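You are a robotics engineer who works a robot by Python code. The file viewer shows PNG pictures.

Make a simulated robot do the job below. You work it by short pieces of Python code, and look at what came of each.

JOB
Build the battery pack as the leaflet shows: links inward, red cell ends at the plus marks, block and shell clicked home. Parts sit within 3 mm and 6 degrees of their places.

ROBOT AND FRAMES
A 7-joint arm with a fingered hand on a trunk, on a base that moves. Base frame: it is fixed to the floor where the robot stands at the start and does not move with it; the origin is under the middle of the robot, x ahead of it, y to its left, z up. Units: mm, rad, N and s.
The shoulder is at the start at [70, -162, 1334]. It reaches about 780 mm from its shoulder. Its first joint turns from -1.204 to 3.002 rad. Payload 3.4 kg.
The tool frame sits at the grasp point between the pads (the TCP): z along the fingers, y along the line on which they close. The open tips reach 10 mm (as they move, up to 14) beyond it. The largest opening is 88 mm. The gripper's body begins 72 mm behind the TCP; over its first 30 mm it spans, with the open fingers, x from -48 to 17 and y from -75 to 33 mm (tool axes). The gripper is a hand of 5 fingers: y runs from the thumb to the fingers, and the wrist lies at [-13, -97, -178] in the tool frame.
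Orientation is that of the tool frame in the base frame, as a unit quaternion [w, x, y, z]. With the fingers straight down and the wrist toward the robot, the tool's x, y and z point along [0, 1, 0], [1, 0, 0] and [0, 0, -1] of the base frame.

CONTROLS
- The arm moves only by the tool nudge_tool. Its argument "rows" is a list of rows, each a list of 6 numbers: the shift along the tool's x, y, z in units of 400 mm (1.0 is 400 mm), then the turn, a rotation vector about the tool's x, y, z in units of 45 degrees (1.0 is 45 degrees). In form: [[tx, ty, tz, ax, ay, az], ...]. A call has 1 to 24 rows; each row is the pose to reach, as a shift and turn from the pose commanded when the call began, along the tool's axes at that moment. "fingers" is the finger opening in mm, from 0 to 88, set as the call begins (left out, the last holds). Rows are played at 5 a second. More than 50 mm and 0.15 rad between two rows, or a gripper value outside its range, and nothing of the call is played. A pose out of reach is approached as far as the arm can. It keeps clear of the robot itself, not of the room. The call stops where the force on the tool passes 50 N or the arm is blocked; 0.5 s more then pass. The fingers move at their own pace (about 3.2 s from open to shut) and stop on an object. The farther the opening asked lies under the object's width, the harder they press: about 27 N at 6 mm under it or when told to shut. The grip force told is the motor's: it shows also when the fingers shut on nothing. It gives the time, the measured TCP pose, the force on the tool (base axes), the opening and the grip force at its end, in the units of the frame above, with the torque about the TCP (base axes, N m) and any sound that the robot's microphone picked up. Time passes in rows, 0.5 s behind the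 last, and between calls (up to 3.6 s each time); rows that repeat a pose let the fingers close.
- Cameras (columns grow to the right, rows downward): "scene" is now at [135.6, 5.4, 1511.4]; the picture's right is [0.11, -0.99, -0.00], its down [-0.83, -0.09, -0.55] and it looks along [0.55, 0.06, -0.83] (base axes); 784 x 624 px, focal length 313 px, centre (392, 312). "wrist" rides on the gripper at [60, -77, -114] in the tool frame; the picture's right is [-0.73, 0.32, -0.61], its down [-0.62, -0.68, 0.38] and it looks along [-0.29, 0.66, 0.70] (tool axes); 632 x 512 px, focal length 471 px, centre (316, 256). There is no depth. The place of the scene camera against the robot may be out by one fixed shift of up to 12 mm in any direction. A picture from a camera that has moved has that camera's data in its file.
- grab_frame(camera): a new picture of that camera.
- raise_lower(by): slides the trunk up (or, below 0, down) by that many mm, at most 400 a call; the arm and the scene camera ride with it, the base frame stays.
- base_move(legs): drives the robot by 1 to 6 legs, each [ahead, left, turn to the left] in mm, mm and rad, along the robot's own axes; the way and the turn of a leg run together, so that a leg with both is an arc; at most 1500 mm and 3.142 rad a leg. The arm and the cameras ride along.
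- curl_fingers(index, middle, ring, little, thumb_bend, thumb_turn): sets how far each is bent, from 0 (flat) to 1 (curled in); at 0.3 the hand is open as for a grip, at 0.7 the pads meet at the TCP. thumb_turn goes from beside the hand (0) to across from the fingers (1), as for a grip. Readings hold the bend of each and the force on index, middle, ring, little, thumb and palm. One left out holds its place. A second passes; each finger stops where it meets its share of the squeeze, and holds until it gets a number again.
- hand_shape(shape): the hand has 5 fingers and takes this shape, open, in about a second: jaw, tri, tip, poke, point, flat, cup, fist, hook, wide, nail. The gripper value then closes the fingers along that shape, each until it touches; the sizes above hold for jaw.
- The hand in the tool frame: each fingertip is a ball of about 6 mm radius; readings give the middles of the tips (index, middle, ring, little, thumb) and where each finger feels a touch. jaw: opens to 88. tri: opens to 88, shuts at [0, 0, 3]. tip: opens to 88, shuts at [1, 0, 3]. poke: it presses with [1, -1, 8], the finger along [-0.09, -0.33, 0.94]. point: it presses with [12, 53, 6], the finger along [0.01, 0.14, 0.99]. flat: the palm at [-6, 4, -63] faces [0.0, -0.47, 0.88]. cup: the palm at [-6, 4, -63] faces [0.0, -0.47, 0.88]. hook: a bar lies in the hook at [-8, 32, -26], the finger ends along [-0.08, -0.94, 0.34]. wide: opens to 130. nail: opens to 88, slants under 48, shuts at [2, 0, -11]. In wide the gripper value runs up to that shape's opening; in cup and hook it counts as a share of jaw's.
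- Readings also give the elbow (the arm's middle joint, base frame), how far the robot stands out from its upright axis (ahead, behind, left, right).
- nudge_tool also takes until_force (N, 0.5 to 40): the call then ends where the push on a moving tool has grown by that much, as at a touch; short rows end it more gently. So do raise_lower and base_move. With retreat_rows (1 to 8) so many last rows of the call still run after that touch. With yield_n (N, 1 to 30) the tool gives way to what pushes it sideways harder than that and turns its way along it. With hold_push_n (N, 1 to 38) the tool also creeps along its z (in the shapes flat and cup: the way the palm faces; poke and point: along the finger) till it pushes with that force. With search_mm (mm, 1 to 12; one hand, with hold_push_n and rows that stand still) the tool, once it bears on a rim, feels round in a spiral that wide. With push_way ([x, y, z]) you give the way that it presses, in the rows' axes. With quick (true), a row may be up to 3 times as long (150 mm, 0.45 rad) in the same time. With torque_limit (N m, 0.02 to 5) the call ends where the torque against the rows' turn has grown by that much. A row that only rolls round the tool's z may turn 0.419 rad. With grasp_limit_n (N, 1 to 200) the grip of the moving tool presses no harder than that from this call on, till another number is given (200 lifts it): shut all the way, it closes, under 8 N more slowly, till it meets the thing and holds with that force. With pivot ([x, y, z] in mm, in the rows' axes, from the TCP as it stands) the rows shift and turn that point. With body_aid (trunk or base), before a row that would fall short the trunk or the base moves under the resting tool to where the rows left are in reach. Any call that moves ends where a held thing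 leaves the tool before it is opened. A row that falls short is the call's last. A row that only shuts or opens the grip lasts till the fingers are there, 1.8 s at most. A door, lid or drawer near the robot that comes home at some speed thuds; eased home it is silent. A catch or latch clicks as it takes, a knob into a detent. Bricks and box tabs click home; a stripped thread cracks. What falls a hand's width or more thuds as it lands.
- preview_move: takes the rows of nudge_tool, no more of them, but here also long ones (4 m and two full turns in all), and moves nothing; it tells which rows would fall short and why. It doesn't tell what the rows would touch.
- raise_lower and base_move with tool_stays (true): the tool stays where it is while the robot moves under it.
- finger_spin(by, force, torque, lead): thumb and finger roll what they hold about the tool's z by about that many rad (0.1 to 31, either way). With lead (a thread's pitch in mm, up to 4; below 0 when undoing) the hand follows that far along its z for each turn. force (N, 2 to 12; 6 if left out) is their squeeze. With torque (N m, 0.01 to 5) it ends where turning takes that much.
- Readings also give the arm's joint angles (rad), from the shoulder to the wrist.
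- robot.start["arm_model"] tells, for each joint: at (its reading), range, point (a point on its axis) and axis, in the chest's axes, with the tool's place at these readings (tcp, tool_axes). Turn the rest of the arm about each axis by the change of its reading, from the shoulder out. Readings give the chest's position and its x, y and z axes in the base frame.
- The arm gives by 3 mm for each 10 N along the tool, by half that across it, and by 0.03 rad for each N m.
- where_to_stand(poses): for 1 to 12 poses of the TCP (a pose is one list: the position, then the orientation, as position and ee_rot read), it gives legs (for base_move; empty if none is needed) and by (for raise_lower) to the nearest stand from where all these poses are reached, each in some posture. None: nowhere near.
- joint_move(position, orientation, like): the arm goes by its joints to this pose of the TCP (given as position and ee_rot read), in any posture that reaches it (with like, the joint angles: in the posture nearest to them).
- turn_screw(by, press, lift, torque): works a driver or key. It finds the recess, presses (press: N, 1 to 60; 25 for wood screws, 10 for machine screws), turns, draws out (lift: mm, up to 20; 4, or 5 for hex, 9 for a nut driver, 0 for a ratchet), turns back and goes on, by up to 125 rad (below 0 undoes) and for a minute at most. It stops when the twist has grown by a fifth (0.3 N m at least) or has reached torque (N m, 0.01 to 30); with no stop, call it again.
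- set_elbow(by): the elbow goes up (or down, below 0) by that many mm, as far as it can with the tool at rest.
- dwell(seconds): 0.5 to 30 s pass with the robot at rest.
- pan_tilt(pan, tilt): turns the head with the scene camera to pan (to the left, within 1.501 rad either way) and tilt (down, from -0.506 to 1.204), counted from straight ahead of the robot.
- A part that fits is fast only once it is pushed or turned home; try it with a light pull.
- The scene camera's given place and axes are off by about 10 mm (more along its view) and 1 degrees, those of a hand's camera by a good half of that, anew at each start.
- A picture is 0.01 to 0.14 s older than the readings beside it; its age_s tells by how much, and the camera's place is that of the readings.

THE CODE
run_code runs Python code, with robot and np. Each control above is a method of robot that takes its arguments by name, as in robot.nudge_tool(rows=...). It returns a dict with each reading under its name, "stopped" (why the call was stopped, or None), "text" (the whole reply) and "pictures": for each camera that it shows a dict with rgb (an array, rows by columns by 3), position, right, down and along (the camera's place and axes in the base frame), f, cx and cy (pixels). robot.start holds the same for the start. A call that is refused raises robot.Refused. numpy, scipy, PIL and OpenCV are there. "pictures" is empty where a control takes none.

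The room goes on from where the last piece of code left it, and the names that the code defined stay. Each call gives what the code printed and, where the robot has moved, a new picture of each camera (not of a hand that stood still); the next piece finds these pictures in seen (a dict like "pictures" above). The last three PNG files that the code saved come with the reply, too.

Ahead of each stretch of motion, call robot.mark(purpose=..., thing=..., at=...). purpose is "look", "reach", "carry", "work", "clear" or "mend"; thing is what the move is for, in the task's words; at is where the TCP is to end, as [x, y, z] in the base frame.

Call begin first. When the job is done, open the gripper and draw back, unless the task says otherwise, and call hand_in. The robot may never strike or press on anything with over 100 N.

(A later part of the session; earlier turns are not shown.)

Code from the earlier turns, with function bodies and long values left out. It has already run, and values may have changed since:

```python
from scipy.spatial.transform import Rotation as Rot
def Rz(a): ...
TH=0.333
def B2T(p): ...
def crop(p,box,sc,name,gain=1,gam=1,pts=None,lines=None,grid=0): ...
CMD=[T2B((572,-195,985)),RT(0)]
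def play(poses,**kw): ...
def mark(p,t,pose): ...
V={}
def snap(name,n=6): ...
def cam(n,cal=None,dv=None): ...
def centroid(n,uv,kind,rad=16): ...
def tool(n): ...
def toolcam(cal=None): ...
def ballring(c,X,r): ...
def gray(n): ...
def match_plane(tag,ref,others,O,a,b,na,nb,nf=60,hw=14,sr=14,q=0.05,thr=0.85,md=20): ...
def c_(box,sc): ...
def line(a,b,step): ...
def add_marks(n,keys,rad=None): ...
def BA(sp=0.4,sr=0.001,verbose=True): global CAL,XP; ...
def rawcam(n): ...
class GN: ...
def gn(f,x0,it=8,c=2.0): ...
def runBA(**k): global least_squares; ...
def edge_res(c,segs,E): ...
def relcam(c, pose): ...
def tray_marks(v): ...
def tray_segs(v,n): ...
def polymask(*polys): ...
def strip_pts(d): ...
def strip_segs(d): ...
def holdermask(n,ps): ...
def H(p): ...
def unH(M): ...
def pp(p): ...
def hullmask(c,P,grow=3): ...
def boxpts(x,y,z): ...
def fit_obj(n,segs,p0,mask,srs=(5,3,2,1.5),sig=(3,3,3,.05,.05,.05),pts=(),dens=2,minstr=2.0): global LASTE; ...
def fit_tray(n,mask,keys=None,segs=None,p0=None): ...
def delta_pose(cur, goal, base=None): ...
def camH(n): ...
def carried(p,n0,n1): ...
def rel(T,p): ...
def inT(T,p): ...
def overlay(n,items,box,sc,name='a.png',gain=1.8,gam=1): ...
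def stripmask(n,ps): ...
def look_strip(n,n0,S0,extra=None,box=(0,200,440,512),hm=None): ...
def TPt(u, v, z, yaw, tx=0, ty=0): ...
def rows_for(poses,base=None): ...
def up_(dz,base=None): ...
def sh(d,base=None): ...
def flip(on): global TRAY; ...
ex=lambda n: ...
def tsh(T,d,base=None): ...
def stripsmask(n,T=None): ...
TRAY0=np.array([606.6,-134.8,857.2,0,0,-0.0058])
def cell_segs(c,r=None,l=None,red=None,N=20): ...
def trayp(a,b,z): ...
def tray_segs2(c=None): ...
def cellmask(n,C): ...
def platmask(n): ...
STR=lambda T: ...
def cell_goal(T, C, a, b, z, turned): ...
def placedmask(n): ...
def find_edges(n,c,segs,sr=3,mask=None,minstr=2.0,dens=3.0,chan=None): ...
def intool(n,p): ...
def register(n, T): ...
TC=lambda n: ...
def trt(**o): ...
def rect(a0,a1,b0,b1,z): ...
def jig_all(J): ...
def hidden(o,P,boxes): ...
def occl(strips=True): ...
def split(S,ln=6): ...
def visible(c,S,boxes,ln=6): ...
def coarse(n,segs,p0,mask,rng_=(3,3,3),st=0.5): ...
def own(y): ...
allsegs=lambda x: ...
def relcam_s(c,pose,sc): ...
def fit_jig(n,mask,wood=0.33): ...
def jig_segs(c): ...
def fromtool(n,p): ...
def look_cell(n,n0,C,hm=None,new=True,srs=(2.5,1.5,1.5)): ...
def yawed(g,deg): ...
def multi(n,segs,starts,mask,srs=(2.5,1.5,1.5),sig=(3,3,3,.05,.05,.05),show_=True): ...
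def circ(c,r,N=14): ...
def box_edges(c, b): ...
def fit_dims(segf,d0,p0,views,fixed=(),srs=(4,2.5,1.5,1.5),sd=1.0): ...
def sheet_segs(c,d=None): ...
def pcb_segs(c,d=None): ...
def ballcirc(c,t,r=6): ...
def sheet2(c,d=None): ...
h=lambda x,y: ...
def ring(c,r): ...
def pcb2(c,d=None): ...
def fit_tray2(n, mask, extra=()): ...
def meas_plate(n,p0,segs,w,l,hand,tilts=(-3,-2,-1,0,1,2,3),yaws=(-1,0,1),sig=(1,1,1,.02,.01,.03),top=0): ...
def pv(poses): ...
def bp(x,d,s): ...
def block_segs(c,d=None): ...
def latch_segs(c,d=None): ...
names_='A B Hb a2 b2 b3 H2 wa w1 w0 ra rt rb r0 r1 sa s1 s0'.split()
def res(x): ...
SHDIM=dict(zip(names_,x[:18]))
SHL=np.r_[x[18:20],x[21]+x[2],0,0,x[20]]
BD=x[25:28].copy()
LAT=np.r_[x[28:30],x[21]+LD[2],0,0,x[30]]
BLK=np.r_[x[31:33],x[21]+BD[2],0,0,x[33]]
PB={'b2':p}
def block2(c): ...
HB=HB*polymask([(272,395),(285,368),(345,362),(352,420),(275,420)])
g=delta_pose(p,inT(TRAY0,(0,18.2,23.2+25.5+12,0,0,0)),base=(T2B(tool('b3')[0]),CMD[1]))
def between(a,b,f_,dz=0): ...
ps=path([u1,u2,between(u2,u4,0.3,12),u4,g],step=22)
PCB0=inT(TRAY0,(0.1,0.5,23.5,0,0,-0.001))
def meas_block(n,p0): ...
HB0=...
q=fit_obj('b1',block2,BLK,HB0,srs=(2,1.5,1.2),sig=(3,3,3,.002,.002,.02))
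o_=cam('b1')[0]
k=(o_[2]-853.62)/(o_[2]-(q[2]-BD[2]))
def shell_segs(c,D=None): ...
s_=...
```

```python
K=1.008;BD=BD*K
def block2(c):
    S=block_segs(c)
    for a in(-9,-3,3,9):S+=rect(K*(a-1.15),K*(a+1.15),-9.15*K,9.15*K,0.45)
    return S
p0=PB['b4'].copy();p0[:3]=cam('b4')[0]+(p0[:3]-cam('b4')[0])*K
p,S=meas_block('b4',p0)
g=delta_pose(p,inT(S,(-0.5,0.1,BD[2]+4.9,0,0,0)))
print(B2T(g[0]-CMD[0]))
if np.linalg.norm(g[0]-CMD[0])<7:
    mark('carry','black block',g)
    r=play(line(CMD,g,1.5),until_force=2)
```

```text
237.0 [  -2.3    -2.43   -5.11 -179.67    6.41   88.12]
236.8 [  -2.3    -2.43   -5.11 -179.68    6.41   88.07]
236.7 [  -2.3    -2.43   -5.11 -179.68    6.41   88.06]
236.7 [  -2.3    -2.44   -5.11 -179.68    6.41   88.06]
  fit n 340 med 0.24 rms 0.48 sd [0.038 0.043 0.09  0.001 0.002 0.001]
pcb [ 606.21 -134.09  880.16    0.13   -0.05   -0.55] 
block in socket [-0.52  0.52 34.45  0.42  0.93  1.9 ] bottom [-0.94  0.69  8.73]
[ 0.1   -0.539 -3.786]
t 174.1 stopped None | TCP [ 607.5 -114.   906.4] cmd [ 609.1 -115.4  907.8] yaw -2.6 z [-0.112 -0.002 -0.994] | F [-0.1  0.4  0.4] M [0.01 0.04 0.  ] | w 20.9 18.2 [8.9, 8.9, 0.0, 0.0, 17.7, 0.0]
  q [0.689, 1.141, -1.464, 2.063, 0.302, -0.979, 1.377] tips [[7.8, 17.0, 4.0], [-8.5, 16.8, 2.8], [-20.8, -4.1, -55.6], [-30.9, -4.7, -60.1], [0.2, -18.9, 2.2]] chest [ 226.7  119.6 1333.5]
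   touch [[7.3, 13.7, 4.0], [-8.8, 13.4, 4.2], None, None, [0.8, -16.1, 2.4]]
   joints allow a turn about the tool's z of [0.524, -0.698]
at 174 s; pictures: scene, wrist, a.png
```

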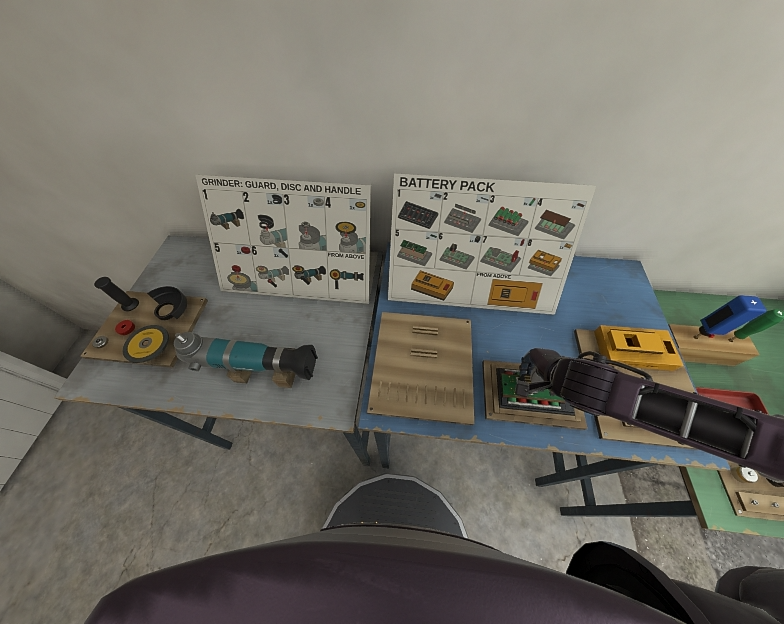

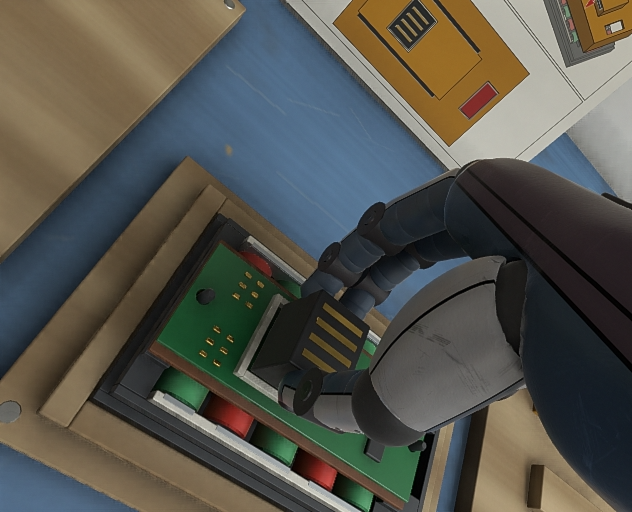

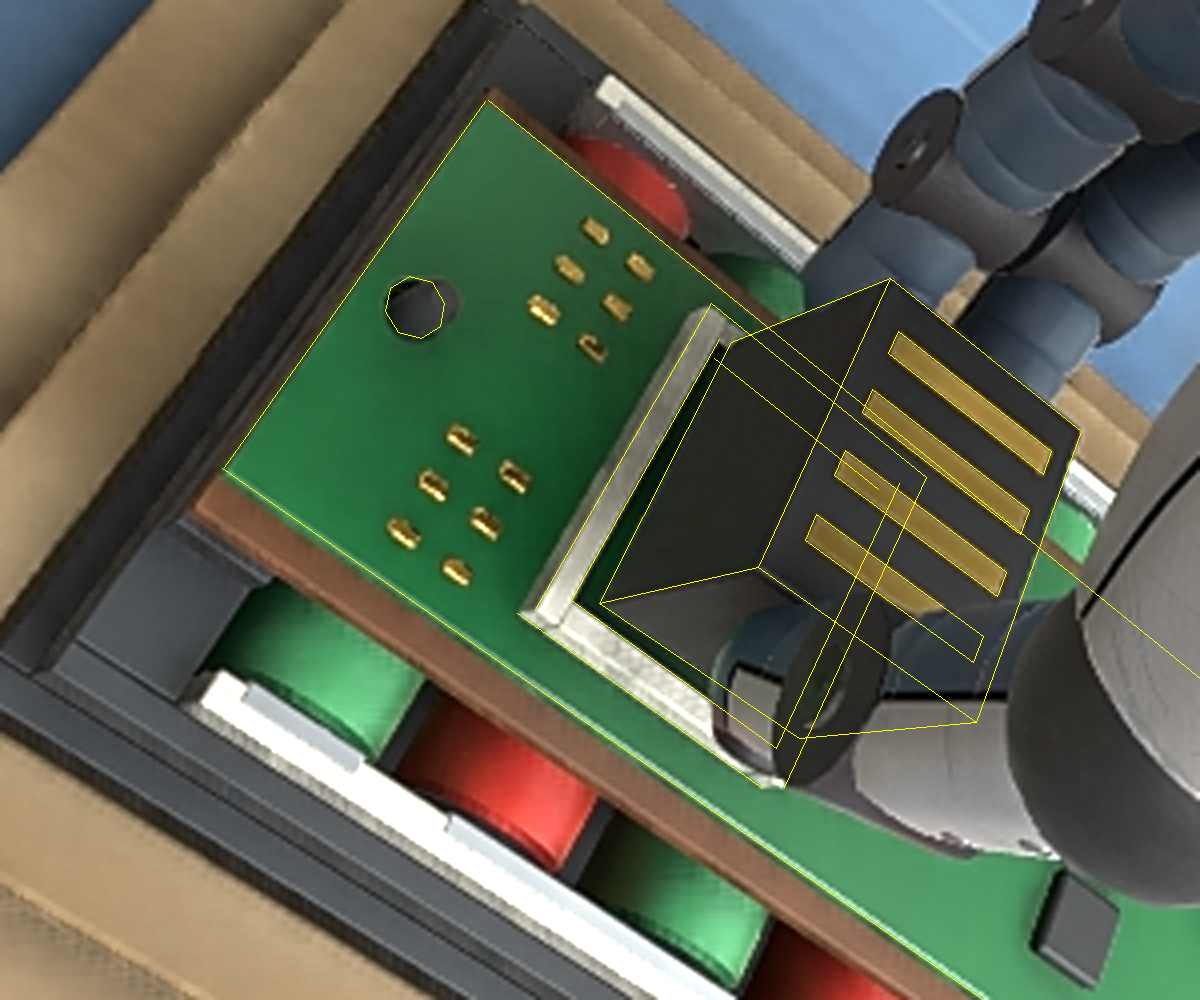

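```python
snap('b5')
p,S=meas_block('b5',carried(PB['b4'],'b4','b5'))
crop(V['b5'],(215,280,325,410),9,'b.png',gain=2.2)
```

```text
229.3 [  -1.91   -2.68   -5.8  -179.58    5.24   87.97]
229.3 [  -1.91   -2.67   -5.8  -179.58    5.24   87.97]
228.4 [  -1.91   -2.68   -5.8  -179.57    5.25   87.95]
228.2 [  -1.91   -2.67   -5.8  -179.57    5.24   87.96]
  fit n 306 med 0.24 rms 0.39 sd [0.037 0.038 0.083 0.001 0.002 0.001]
pcb [ 607.09 -136.05  880.75   -0.1     0.04   -0.83] 
block in socket [-1.7   0.39 32.56  0.58  0.94  0.44] bottom [-2.12  0.65  6.85]
at 174 s; pictures: a.png, b.png
```

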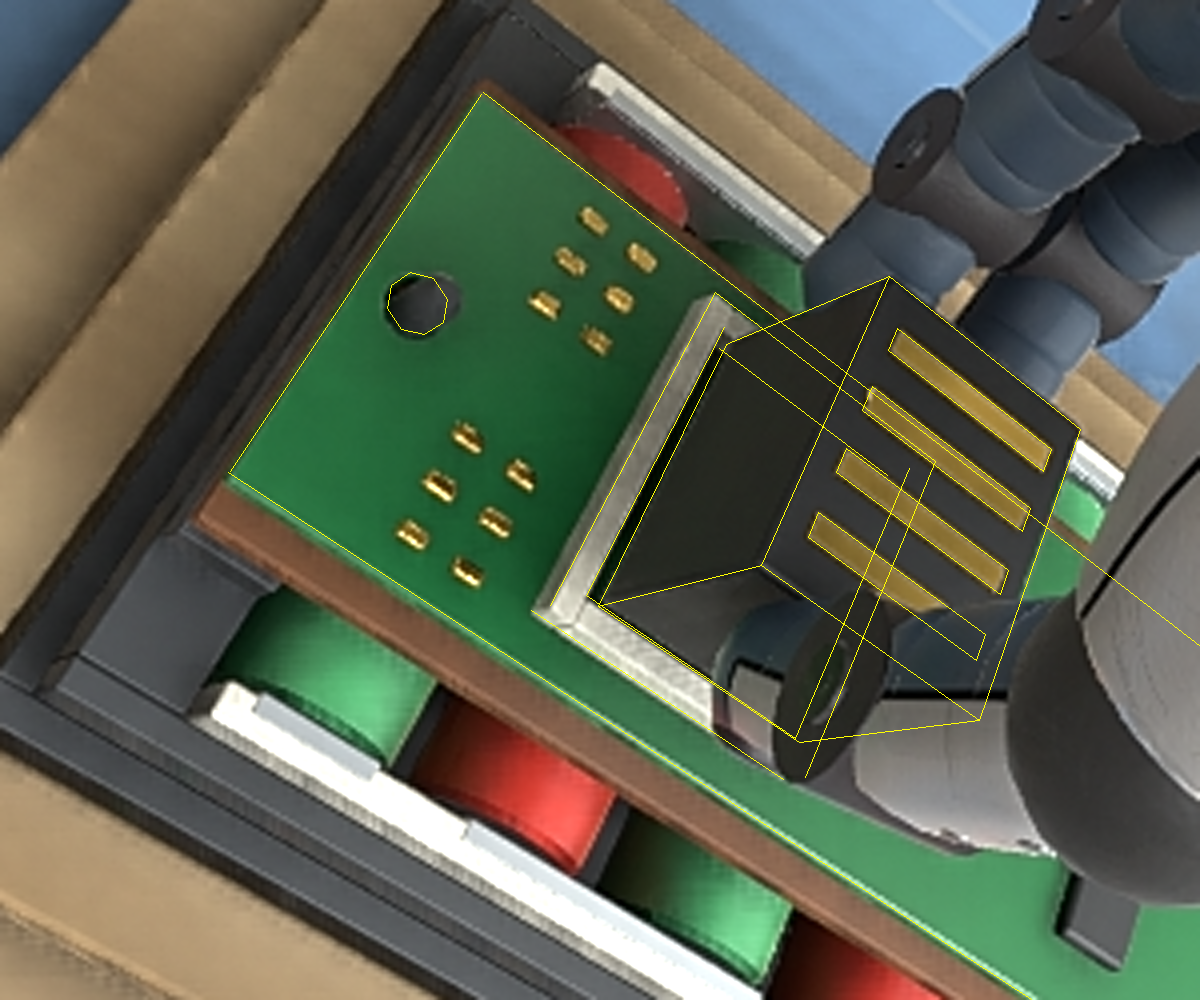

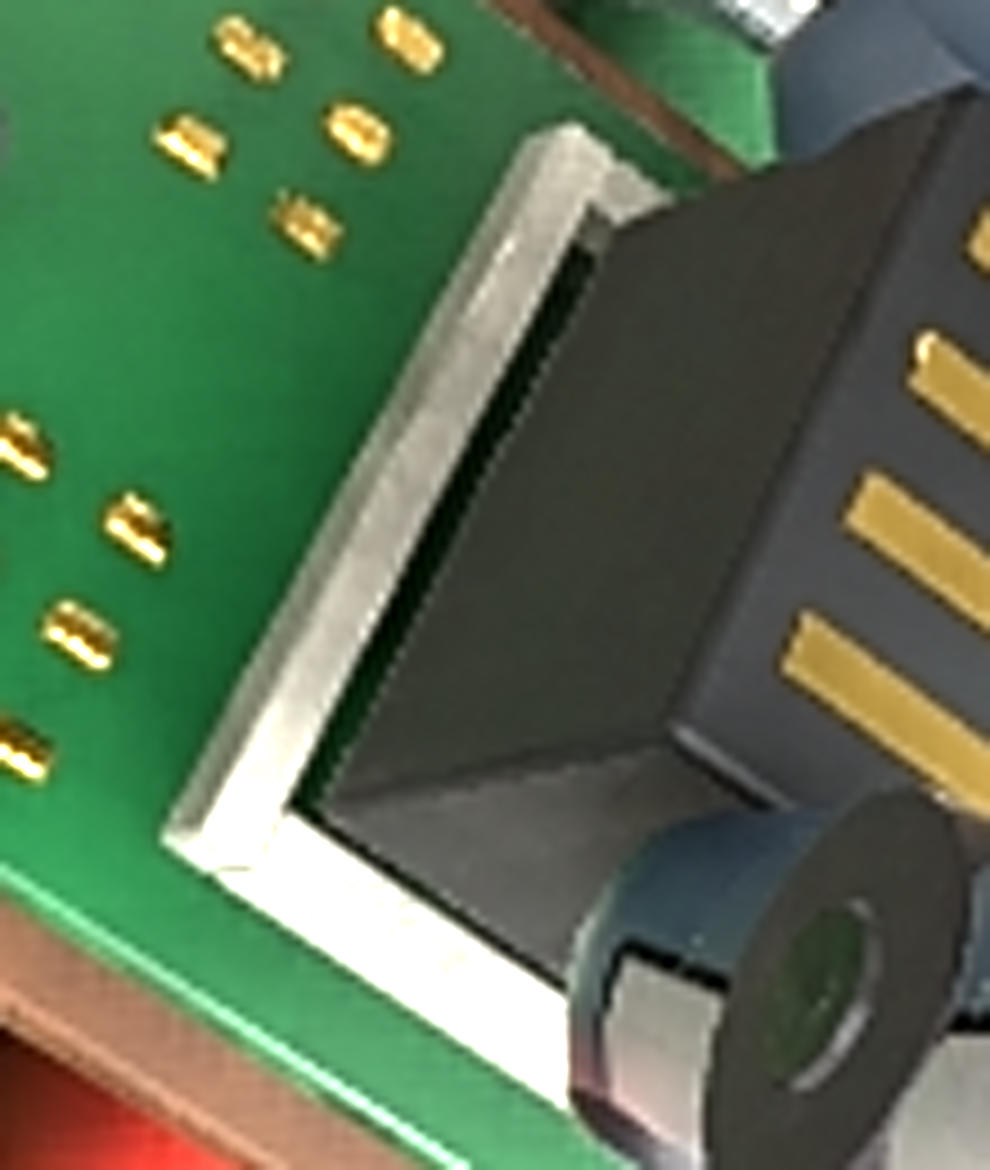

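```python
g0=tsh(S,(1.4,-0.3,-2.0));g0=(g0[0],Rz(TH)@Rot.from_rotvec(np.radians([-0.5,-0.8,-0.3])).as_matrix()@Rz(-TH)@g0[1])
g=up_(-3.0,g0)
mark('carry','black block',g)
r=play(line(CMD,g0,1.3)+line(g0,g,0.8),until_force=2)
```

```text
t 175.4 stopped stopped in row 4: the force on the tool changed by as much as was asked; the commanded pose now lies on the row's line, as far along as the tool got | TCP [ 611.7 -114.8  905.1] cmd [ 611.7 -114.8  905.1] yaw -2.9 z [-0.095 -0.009 -0.995] | F [-1.1  0.5  1.6] M [0.01 0.02 0.02] | w 20.9 17.8 [9.0, 8.9, 0.0, 0.0, 18.2, 0.0]
  q [0.681, 1.131, -1.461, 2.054, 0.274, -0.991, 1.391] tips [[7.8, 17.0, 4.0], [-8.5, 16.8, 2.8], [-20.8, -4.1, -55.6], [-30.9, -4.7, -60.1], [0.2, -18.9, 2.2]] chest [ 226.4  119.7 1333.5]
   touch [[8.2, 14.3, 3.9], [-7.7, 14.6, 4.7], None, None, [0.4, -16.2, 2.3]]
   joints allow a turn about the tool's z of [0.524, -0.698]
   stopped in row 4 the force on the tool changed by as much as was asked; the commanded pose now lies on the row's line, as far along as the tool got
at 175 s; pictures: scene, wrist
```

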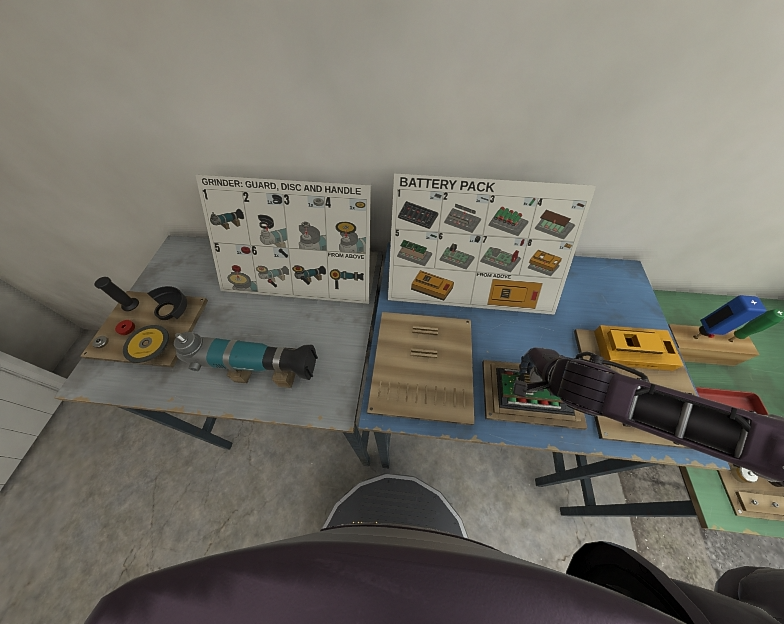

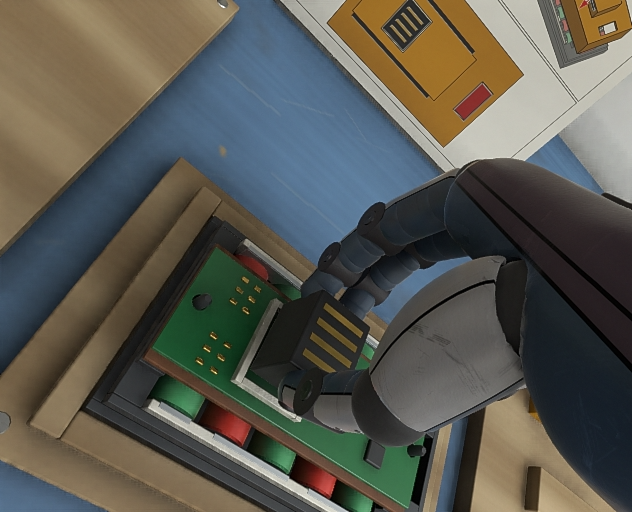

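```python
snap('b6')
p,S=meas_block('b6',carried(PB['b5'],'b5','b6'))
crop(V['b6'],(215,280,325,410),9,'b.png',gain=2.2)
```

```text
213.6 [  -2.48   -2.13   -5.12 -178.57    6.27   87.94]
212.9 [  -2.48   -2.14   -5.13 -178.56    6.27   87.94]
212.2 [  -2.47   -2.15   -5.14 -178.54    6.28   87.94]
212.1 [  -2.47   -2.15   -5.13 -178.55    6.27   87.95]
  fit n 349 med 0.14 rms 0.45 sd [0.036 0.039 0.081 0.001 0.002 0.001]
pcb [ 607.66 -134.59  880.29   -0.02   -0.61   -0.55] 
block in socket [ 2.17 -0.49 29.42  0.76 -0.37 -0.28] bottom [ 2.34 -0.15  3.7 ]
at 175 s; pictures: a.png, b.png
```

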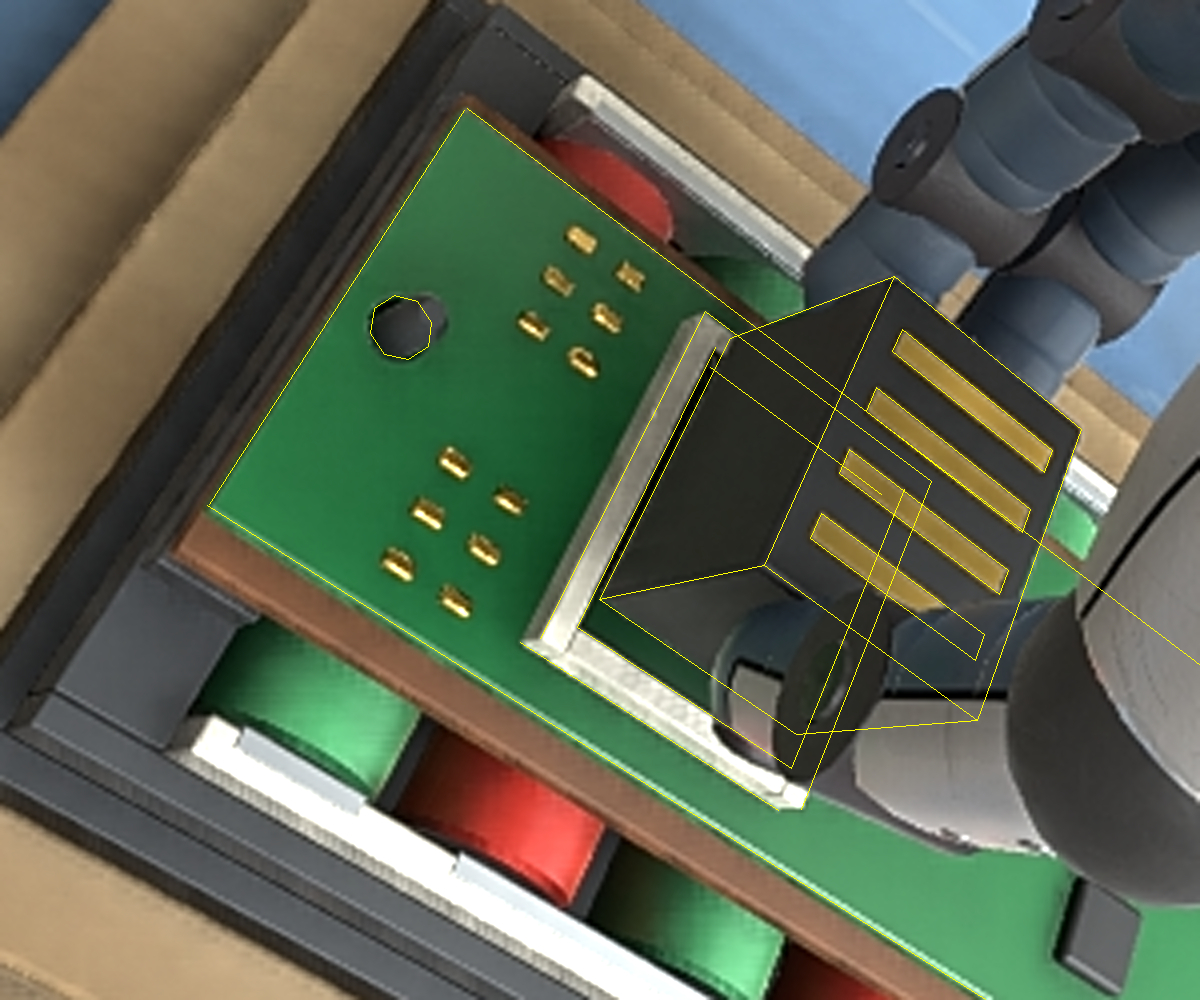

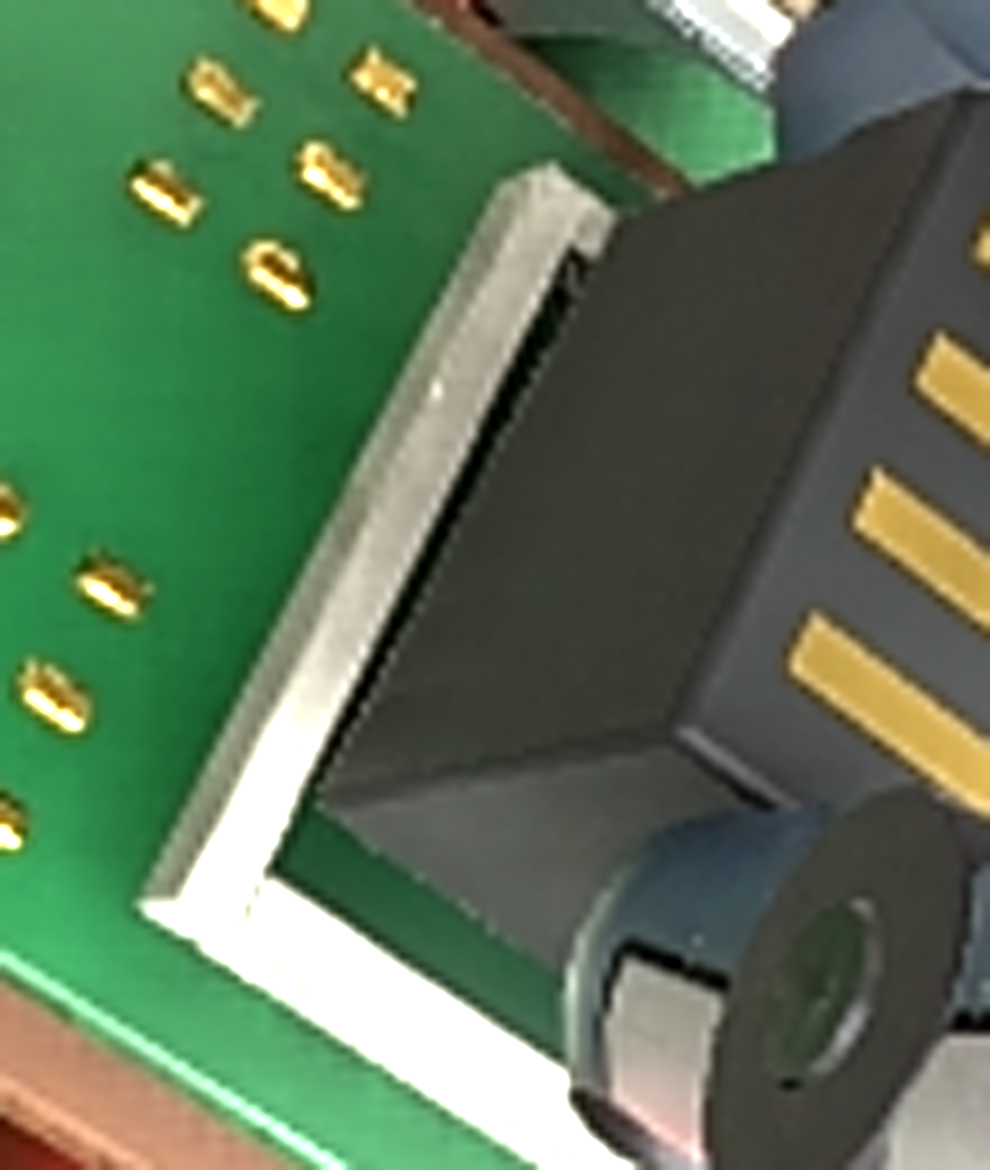

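```python
g=tsh(S,(-2.3,0.1,0.15))
mark('carry','black block',g)
r=play(line(CMD,g,0.8),until_force=4)
```

```text
t 176.3 stopped None | TCP [ 606.4 -115.   906.3] cmd [ 609.4 -114.6  905.2] yaw -2.9 z [-0.097 -0.013 -0.995] | F [ 0.5  0.2 -1.2] M [ 0.01 -0.01  0.  ] | w 20.8 17.8 [9.4, 7.8, 0.0, 0.1, 17.1, 0.1]
  q [0.677, 1.134, -1.459, 2.068, 0.269, -1.002, 1.398] tips [[7.8, 17.0, 4.0], [-8.5, 16.8, 2.8], [-20.8, -4.1, -55.6], [-30.9, -4.7, -60.1], [1.2, -19.2, 1.7]] chest [ 226.7  119.6 1333.5]
   touch [[7.0, 14.2, 3.7], [-7.8, 14.3, 4.2], None, None, [0.9, -15.9, 2.3]]
   joints allow a turn about the tool's z of [0.524, -0.698]
at 176 s; pictures: scene, wrist
```

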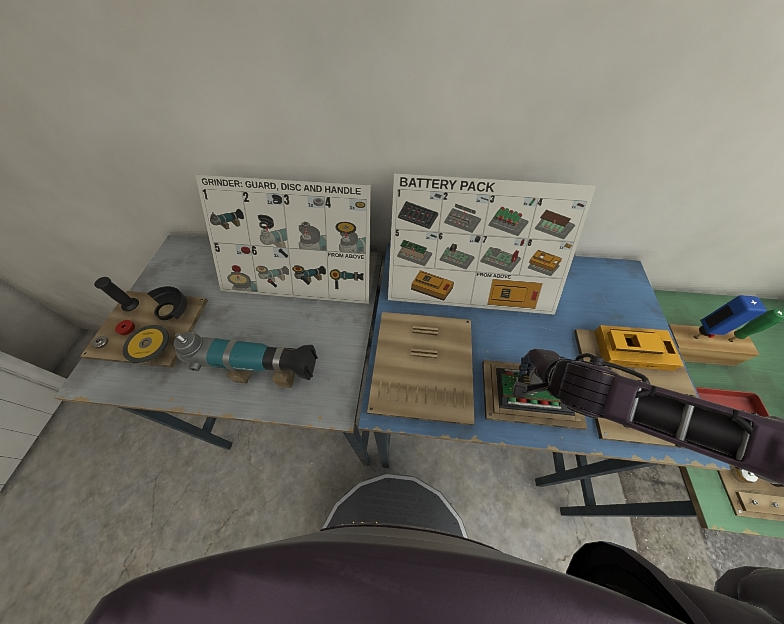

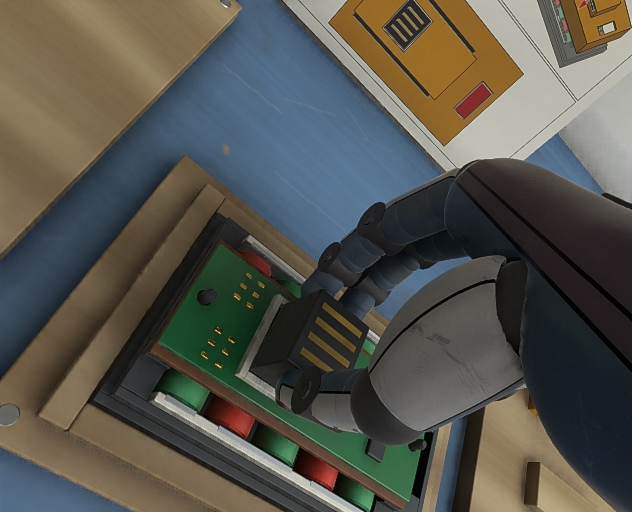

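```python
snap('b7')
p,S=meas_block('b7',carried(PB['b6'],'b6','b7'))
crop(V['b7'],(215,280,325,410),9,'b.png',gain=2.2)
```

```text
230.0 [  -1.57   -2.77   -5.62 -178.81    5.52   88.56]
230.0 [  -1.57   -2.77   -5.62 -178.81    5.52   88.56]
229.9 [  -1.57   -2.77   -5.62 -178.81    5.53   88.56]
229.7 [  -1.56   -2.78   -5.64 -178.82    5.54   88.58]
  fit n 297 med 0.24 rms 0.4 sd [0.039 0.039 0.084 0.001 0.002 0.001]
pcb [ 605.74 -135.05  880.25   -0.22    0.01   -0.84] 
block in socket [-1.84  1.28 31.43  0.57 -0.11 -0.68] bottom [-1.79  1.54  5.72]
at 176 s; pictures: a.png, b.png
```

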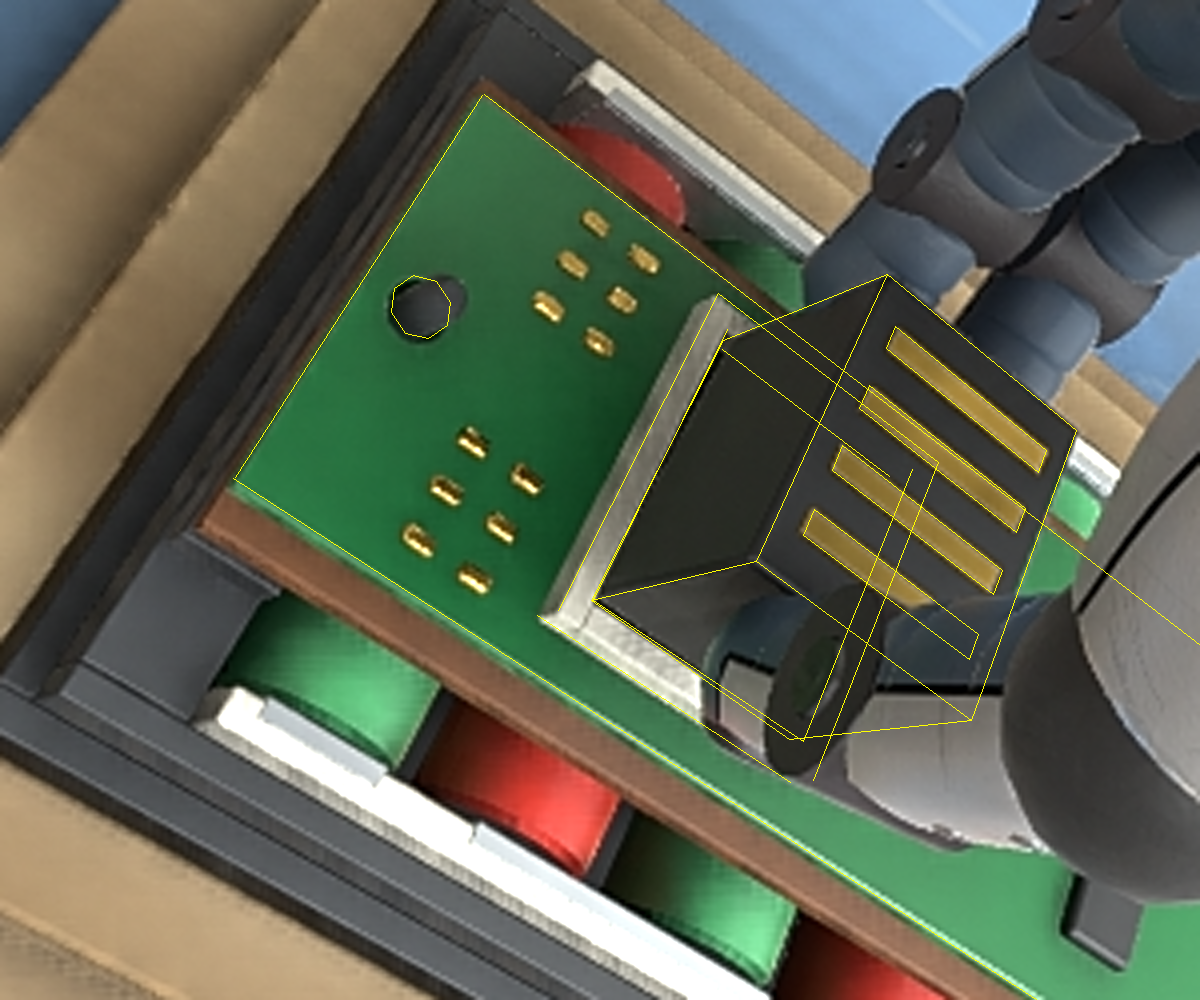

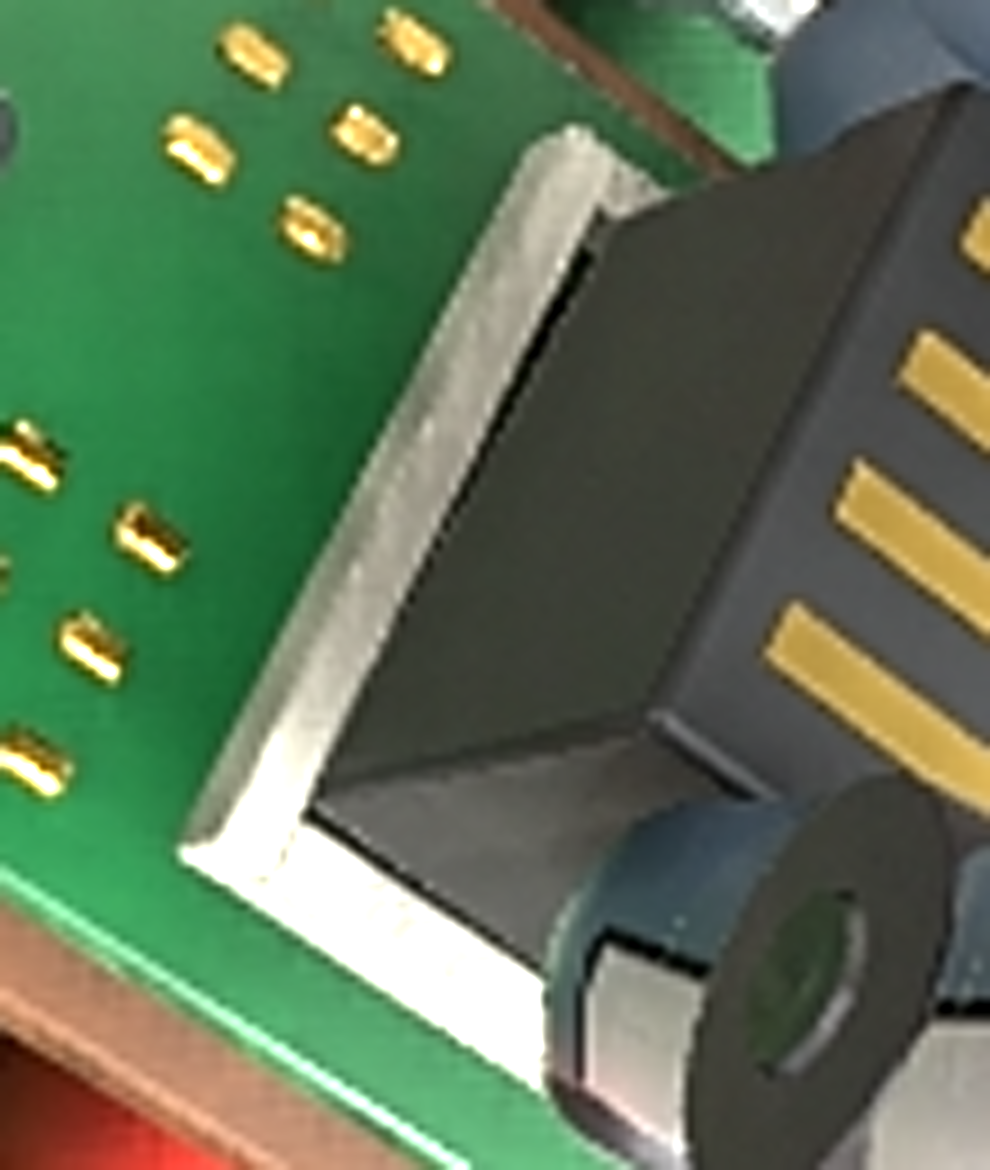

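```python
g=yawed(tsh(S,(0.8,-0.9,-0.8)),0.4)
mark('carry','black block',g)
r=play(line(CMD,g,0.8),until_force=2.5)
```

```text
t 177.1 stopped None | TCP [ 607.  -115.7  905.5] cmd [ 610.2 -115.5  904.4] yaw -2.5 z [-0.097 -0.01  -0.995] | F [ 1.1 -1.  -0.1] M [-0.02 -0.02  0.  ] | w 20.8 17.6 [9.3, 7.6, 0.0, 0.0, 17.1, 0.0]
  q [0.677, 1.141, -1.461, 2.063, 0.272, -0.984, 1.388] tips [[7.8, 17.0, 4.0], [-8.5, 16.8, 2.8], [-20.8, -4.1, -55.6], [-30.9, -4.7, -60.1], [1.2, -19.2, 1.7]] chest [ 226.6  119.5 1333.5]
   touch [[7.2, 14.5, 3.5], [-7.7, 13.6, 4.0], None, None, [1.3, -16.3, 2.5]]
   joints allow a turn about the tool's z of [0.524, -0.698]
at 177 s; pictures: scene, wrist
```

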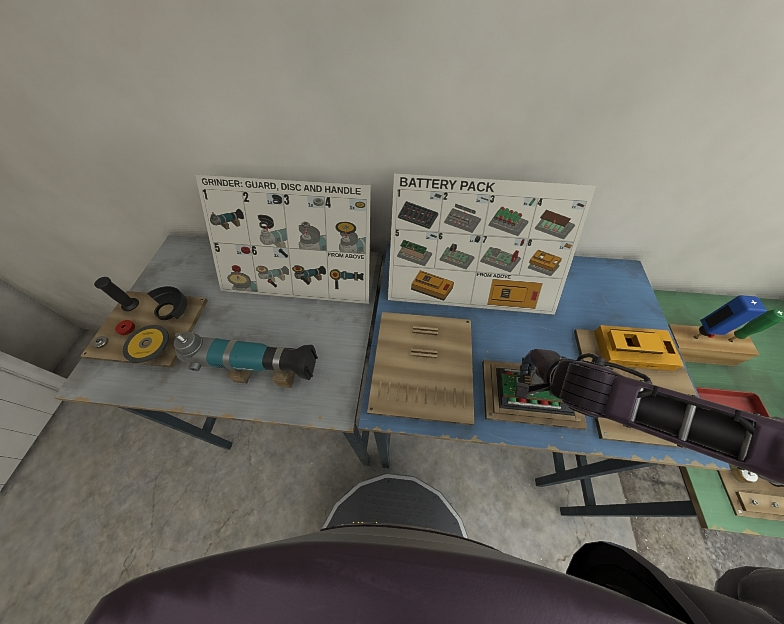

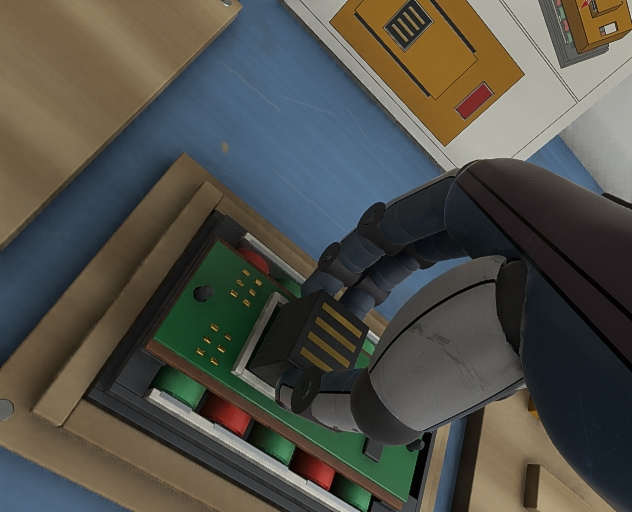

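```python
snap('b8')
p,S=meas_block('b8',carried(PB['b7'],'b7','b8'))
crop(V['b8'],(215,280,325,410),9,'b.png',gain=2.2)
```

```text
234.9 [  -1.48   -2.86   -5.72 -179.42    5.56   89.23]
234.8 [  -1.48   -2.86   -5.71 -179.42    5.57   89.22]
234.7 [  -1.49   -2.86   -5.71 -179.4     5.57   89.21]
234.7 [  -1.48   -2.86   -5.72 -179.41    5.56   89.23]
  fit n 329 med 0.22 rms 0.38 sd [0.041 0.039 0.085 0.001 0.002 0.001]
pcb [ 606.65 -135.86  881.39   -0.26    0.3    -0.76] 
block in socket [-1.66 -0.52 30.92 -0.06 -0.28 -0.85] bottom [-1.53 -0.54  5.2 ]
at 177 s; pictures: a.png, b.png
```

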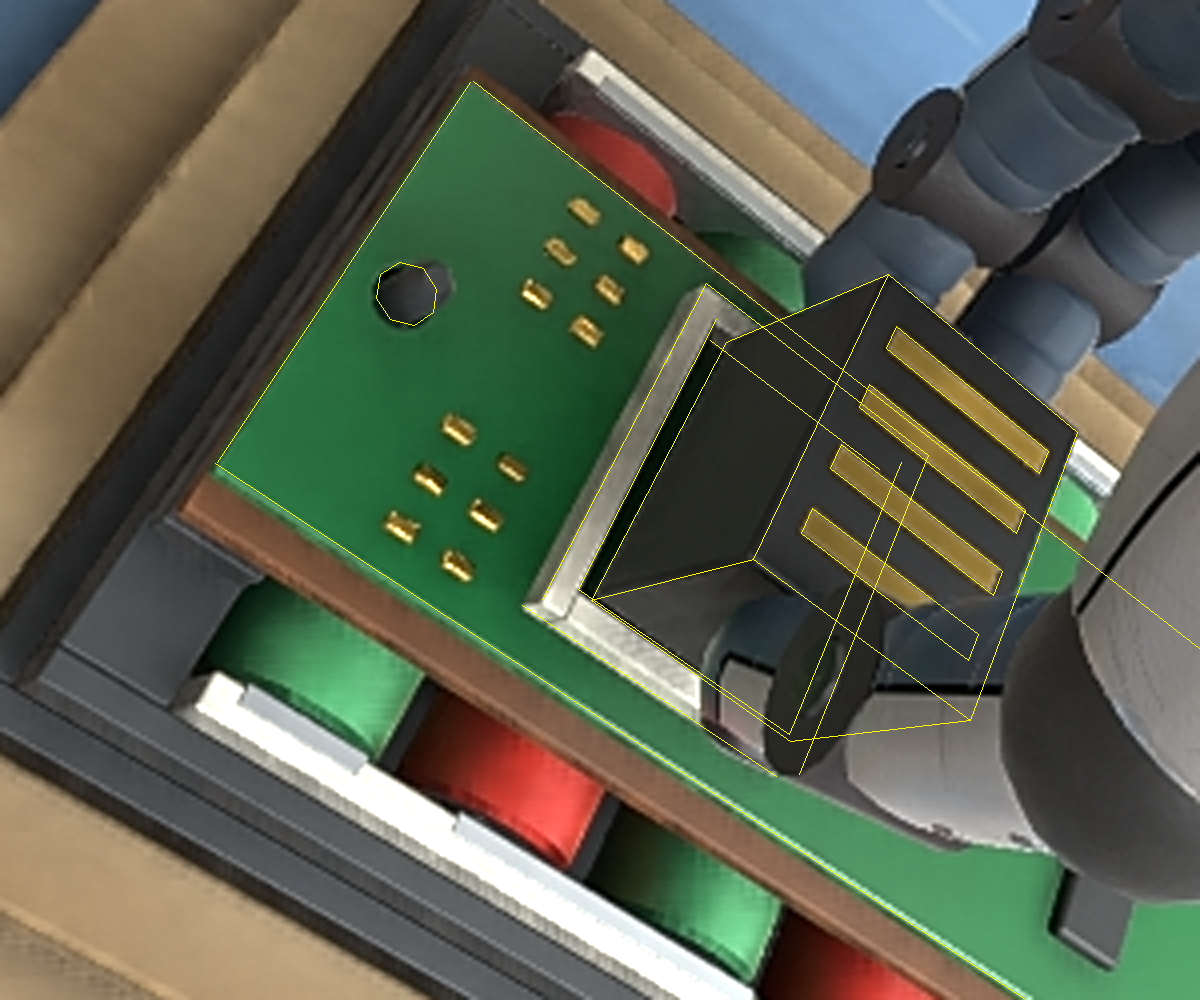

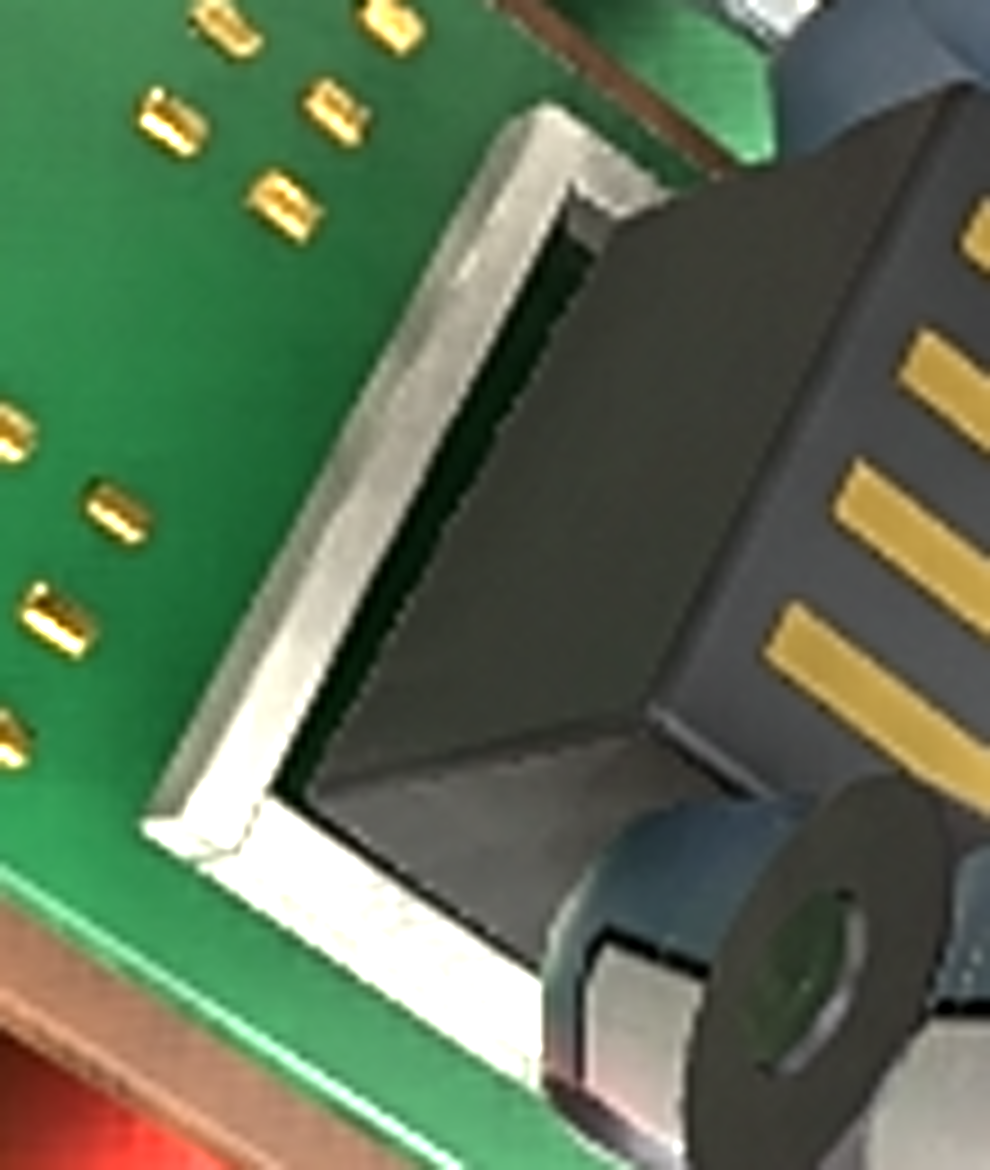

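```python
g0=yawed(tsh(S,(0.7,0.55,-0.3)),0.6);g=up_(-2.2,g0)
mark('carry','black block',g)
r=play([g0]+line(g0,g,0.6),until_force=2.5)
```

```text
t 178.5 stopped None | TCP [ 608.8 -115.8  902.2] cmd [ 610.9 -115.   901.9] yaw -2.0 z [-0.097 -0.011 -0.995] | F [0.2 0.2 0.1] M [ 0.03 -0.01  0.01] | w 21.1 17.6 [9.3, 8.3, 0.1, 0.1, 17.6, 0.1]
  q [0.675, 1.134, -1.463, 2.049, 0.271, -0.972, 1.379] tips [[7.8, 17.0, 4.0], [-8.5, 16.8, 2.8], [-20.8, -4.1, -55.6], [-30.9, -4.7, -60.1], [-0.3, -18.7, 1.7]] chest [ 226.7  119.6 1333.5]
   touch [[8.1, 13.0, 4.2], [-8.4, 13.3, 3.5], None, None, [-0.3, -15.9, 1.8]]
   joints allow a turn about the tool's z of [0.524, -0.698]
at 178 s; pictures: scene, wrist
```

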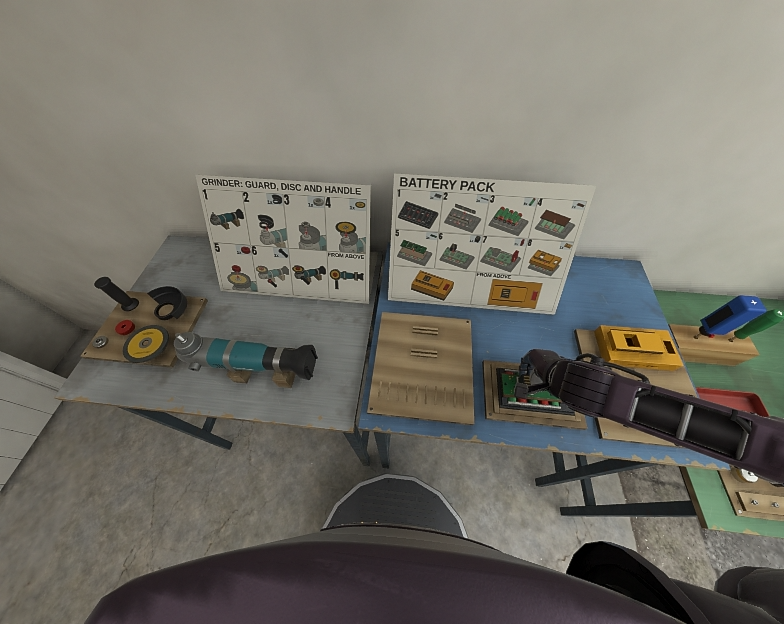

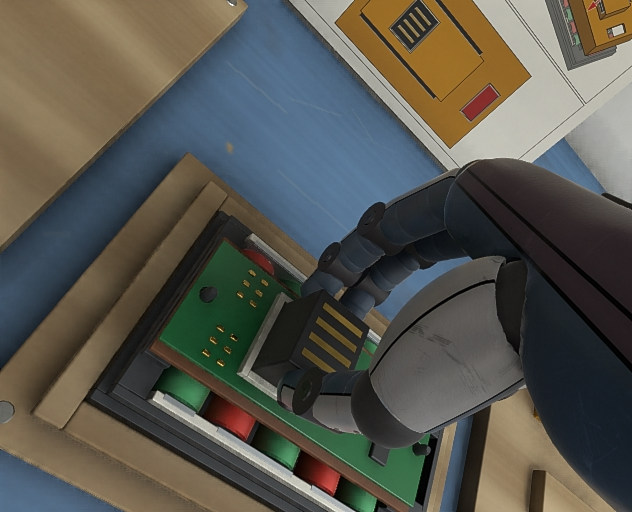

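```python
snap('b9')
p,S=meas_block('b9',carried(PB['b8'],'b8','b9'))
crop(V['b9'],(215,280,325,410),9,'b.png',gain=2.2)
```

```text
244.5 [  -2.49   -1.72   -4.48 -179.67    6.23   88.46]
244.5 [  -2.49   -1.72   -4.49 -179.67    6.24   88.46]
244.5 [  -2.49   -1.72   -4.48 -179.68    6.23   88.46]
244.5 [  -2.49   -1.72   -4.48 -179.68    6.23   88.46]
  fit n 314 med 0.22 rms 0.42 sd [0.038 0.036 0.079 0.001 0.002 0.001]
pcb [ 607.54 -135.98  880.45   -0.19    0.03   -0.76] 
block in socket [-0.07 -0.38 26.63 -0.16 -0.67  0.41] bottom [ 0.23 -0.45  0.91]
at 178 s; pictures: a.png, b.png
```

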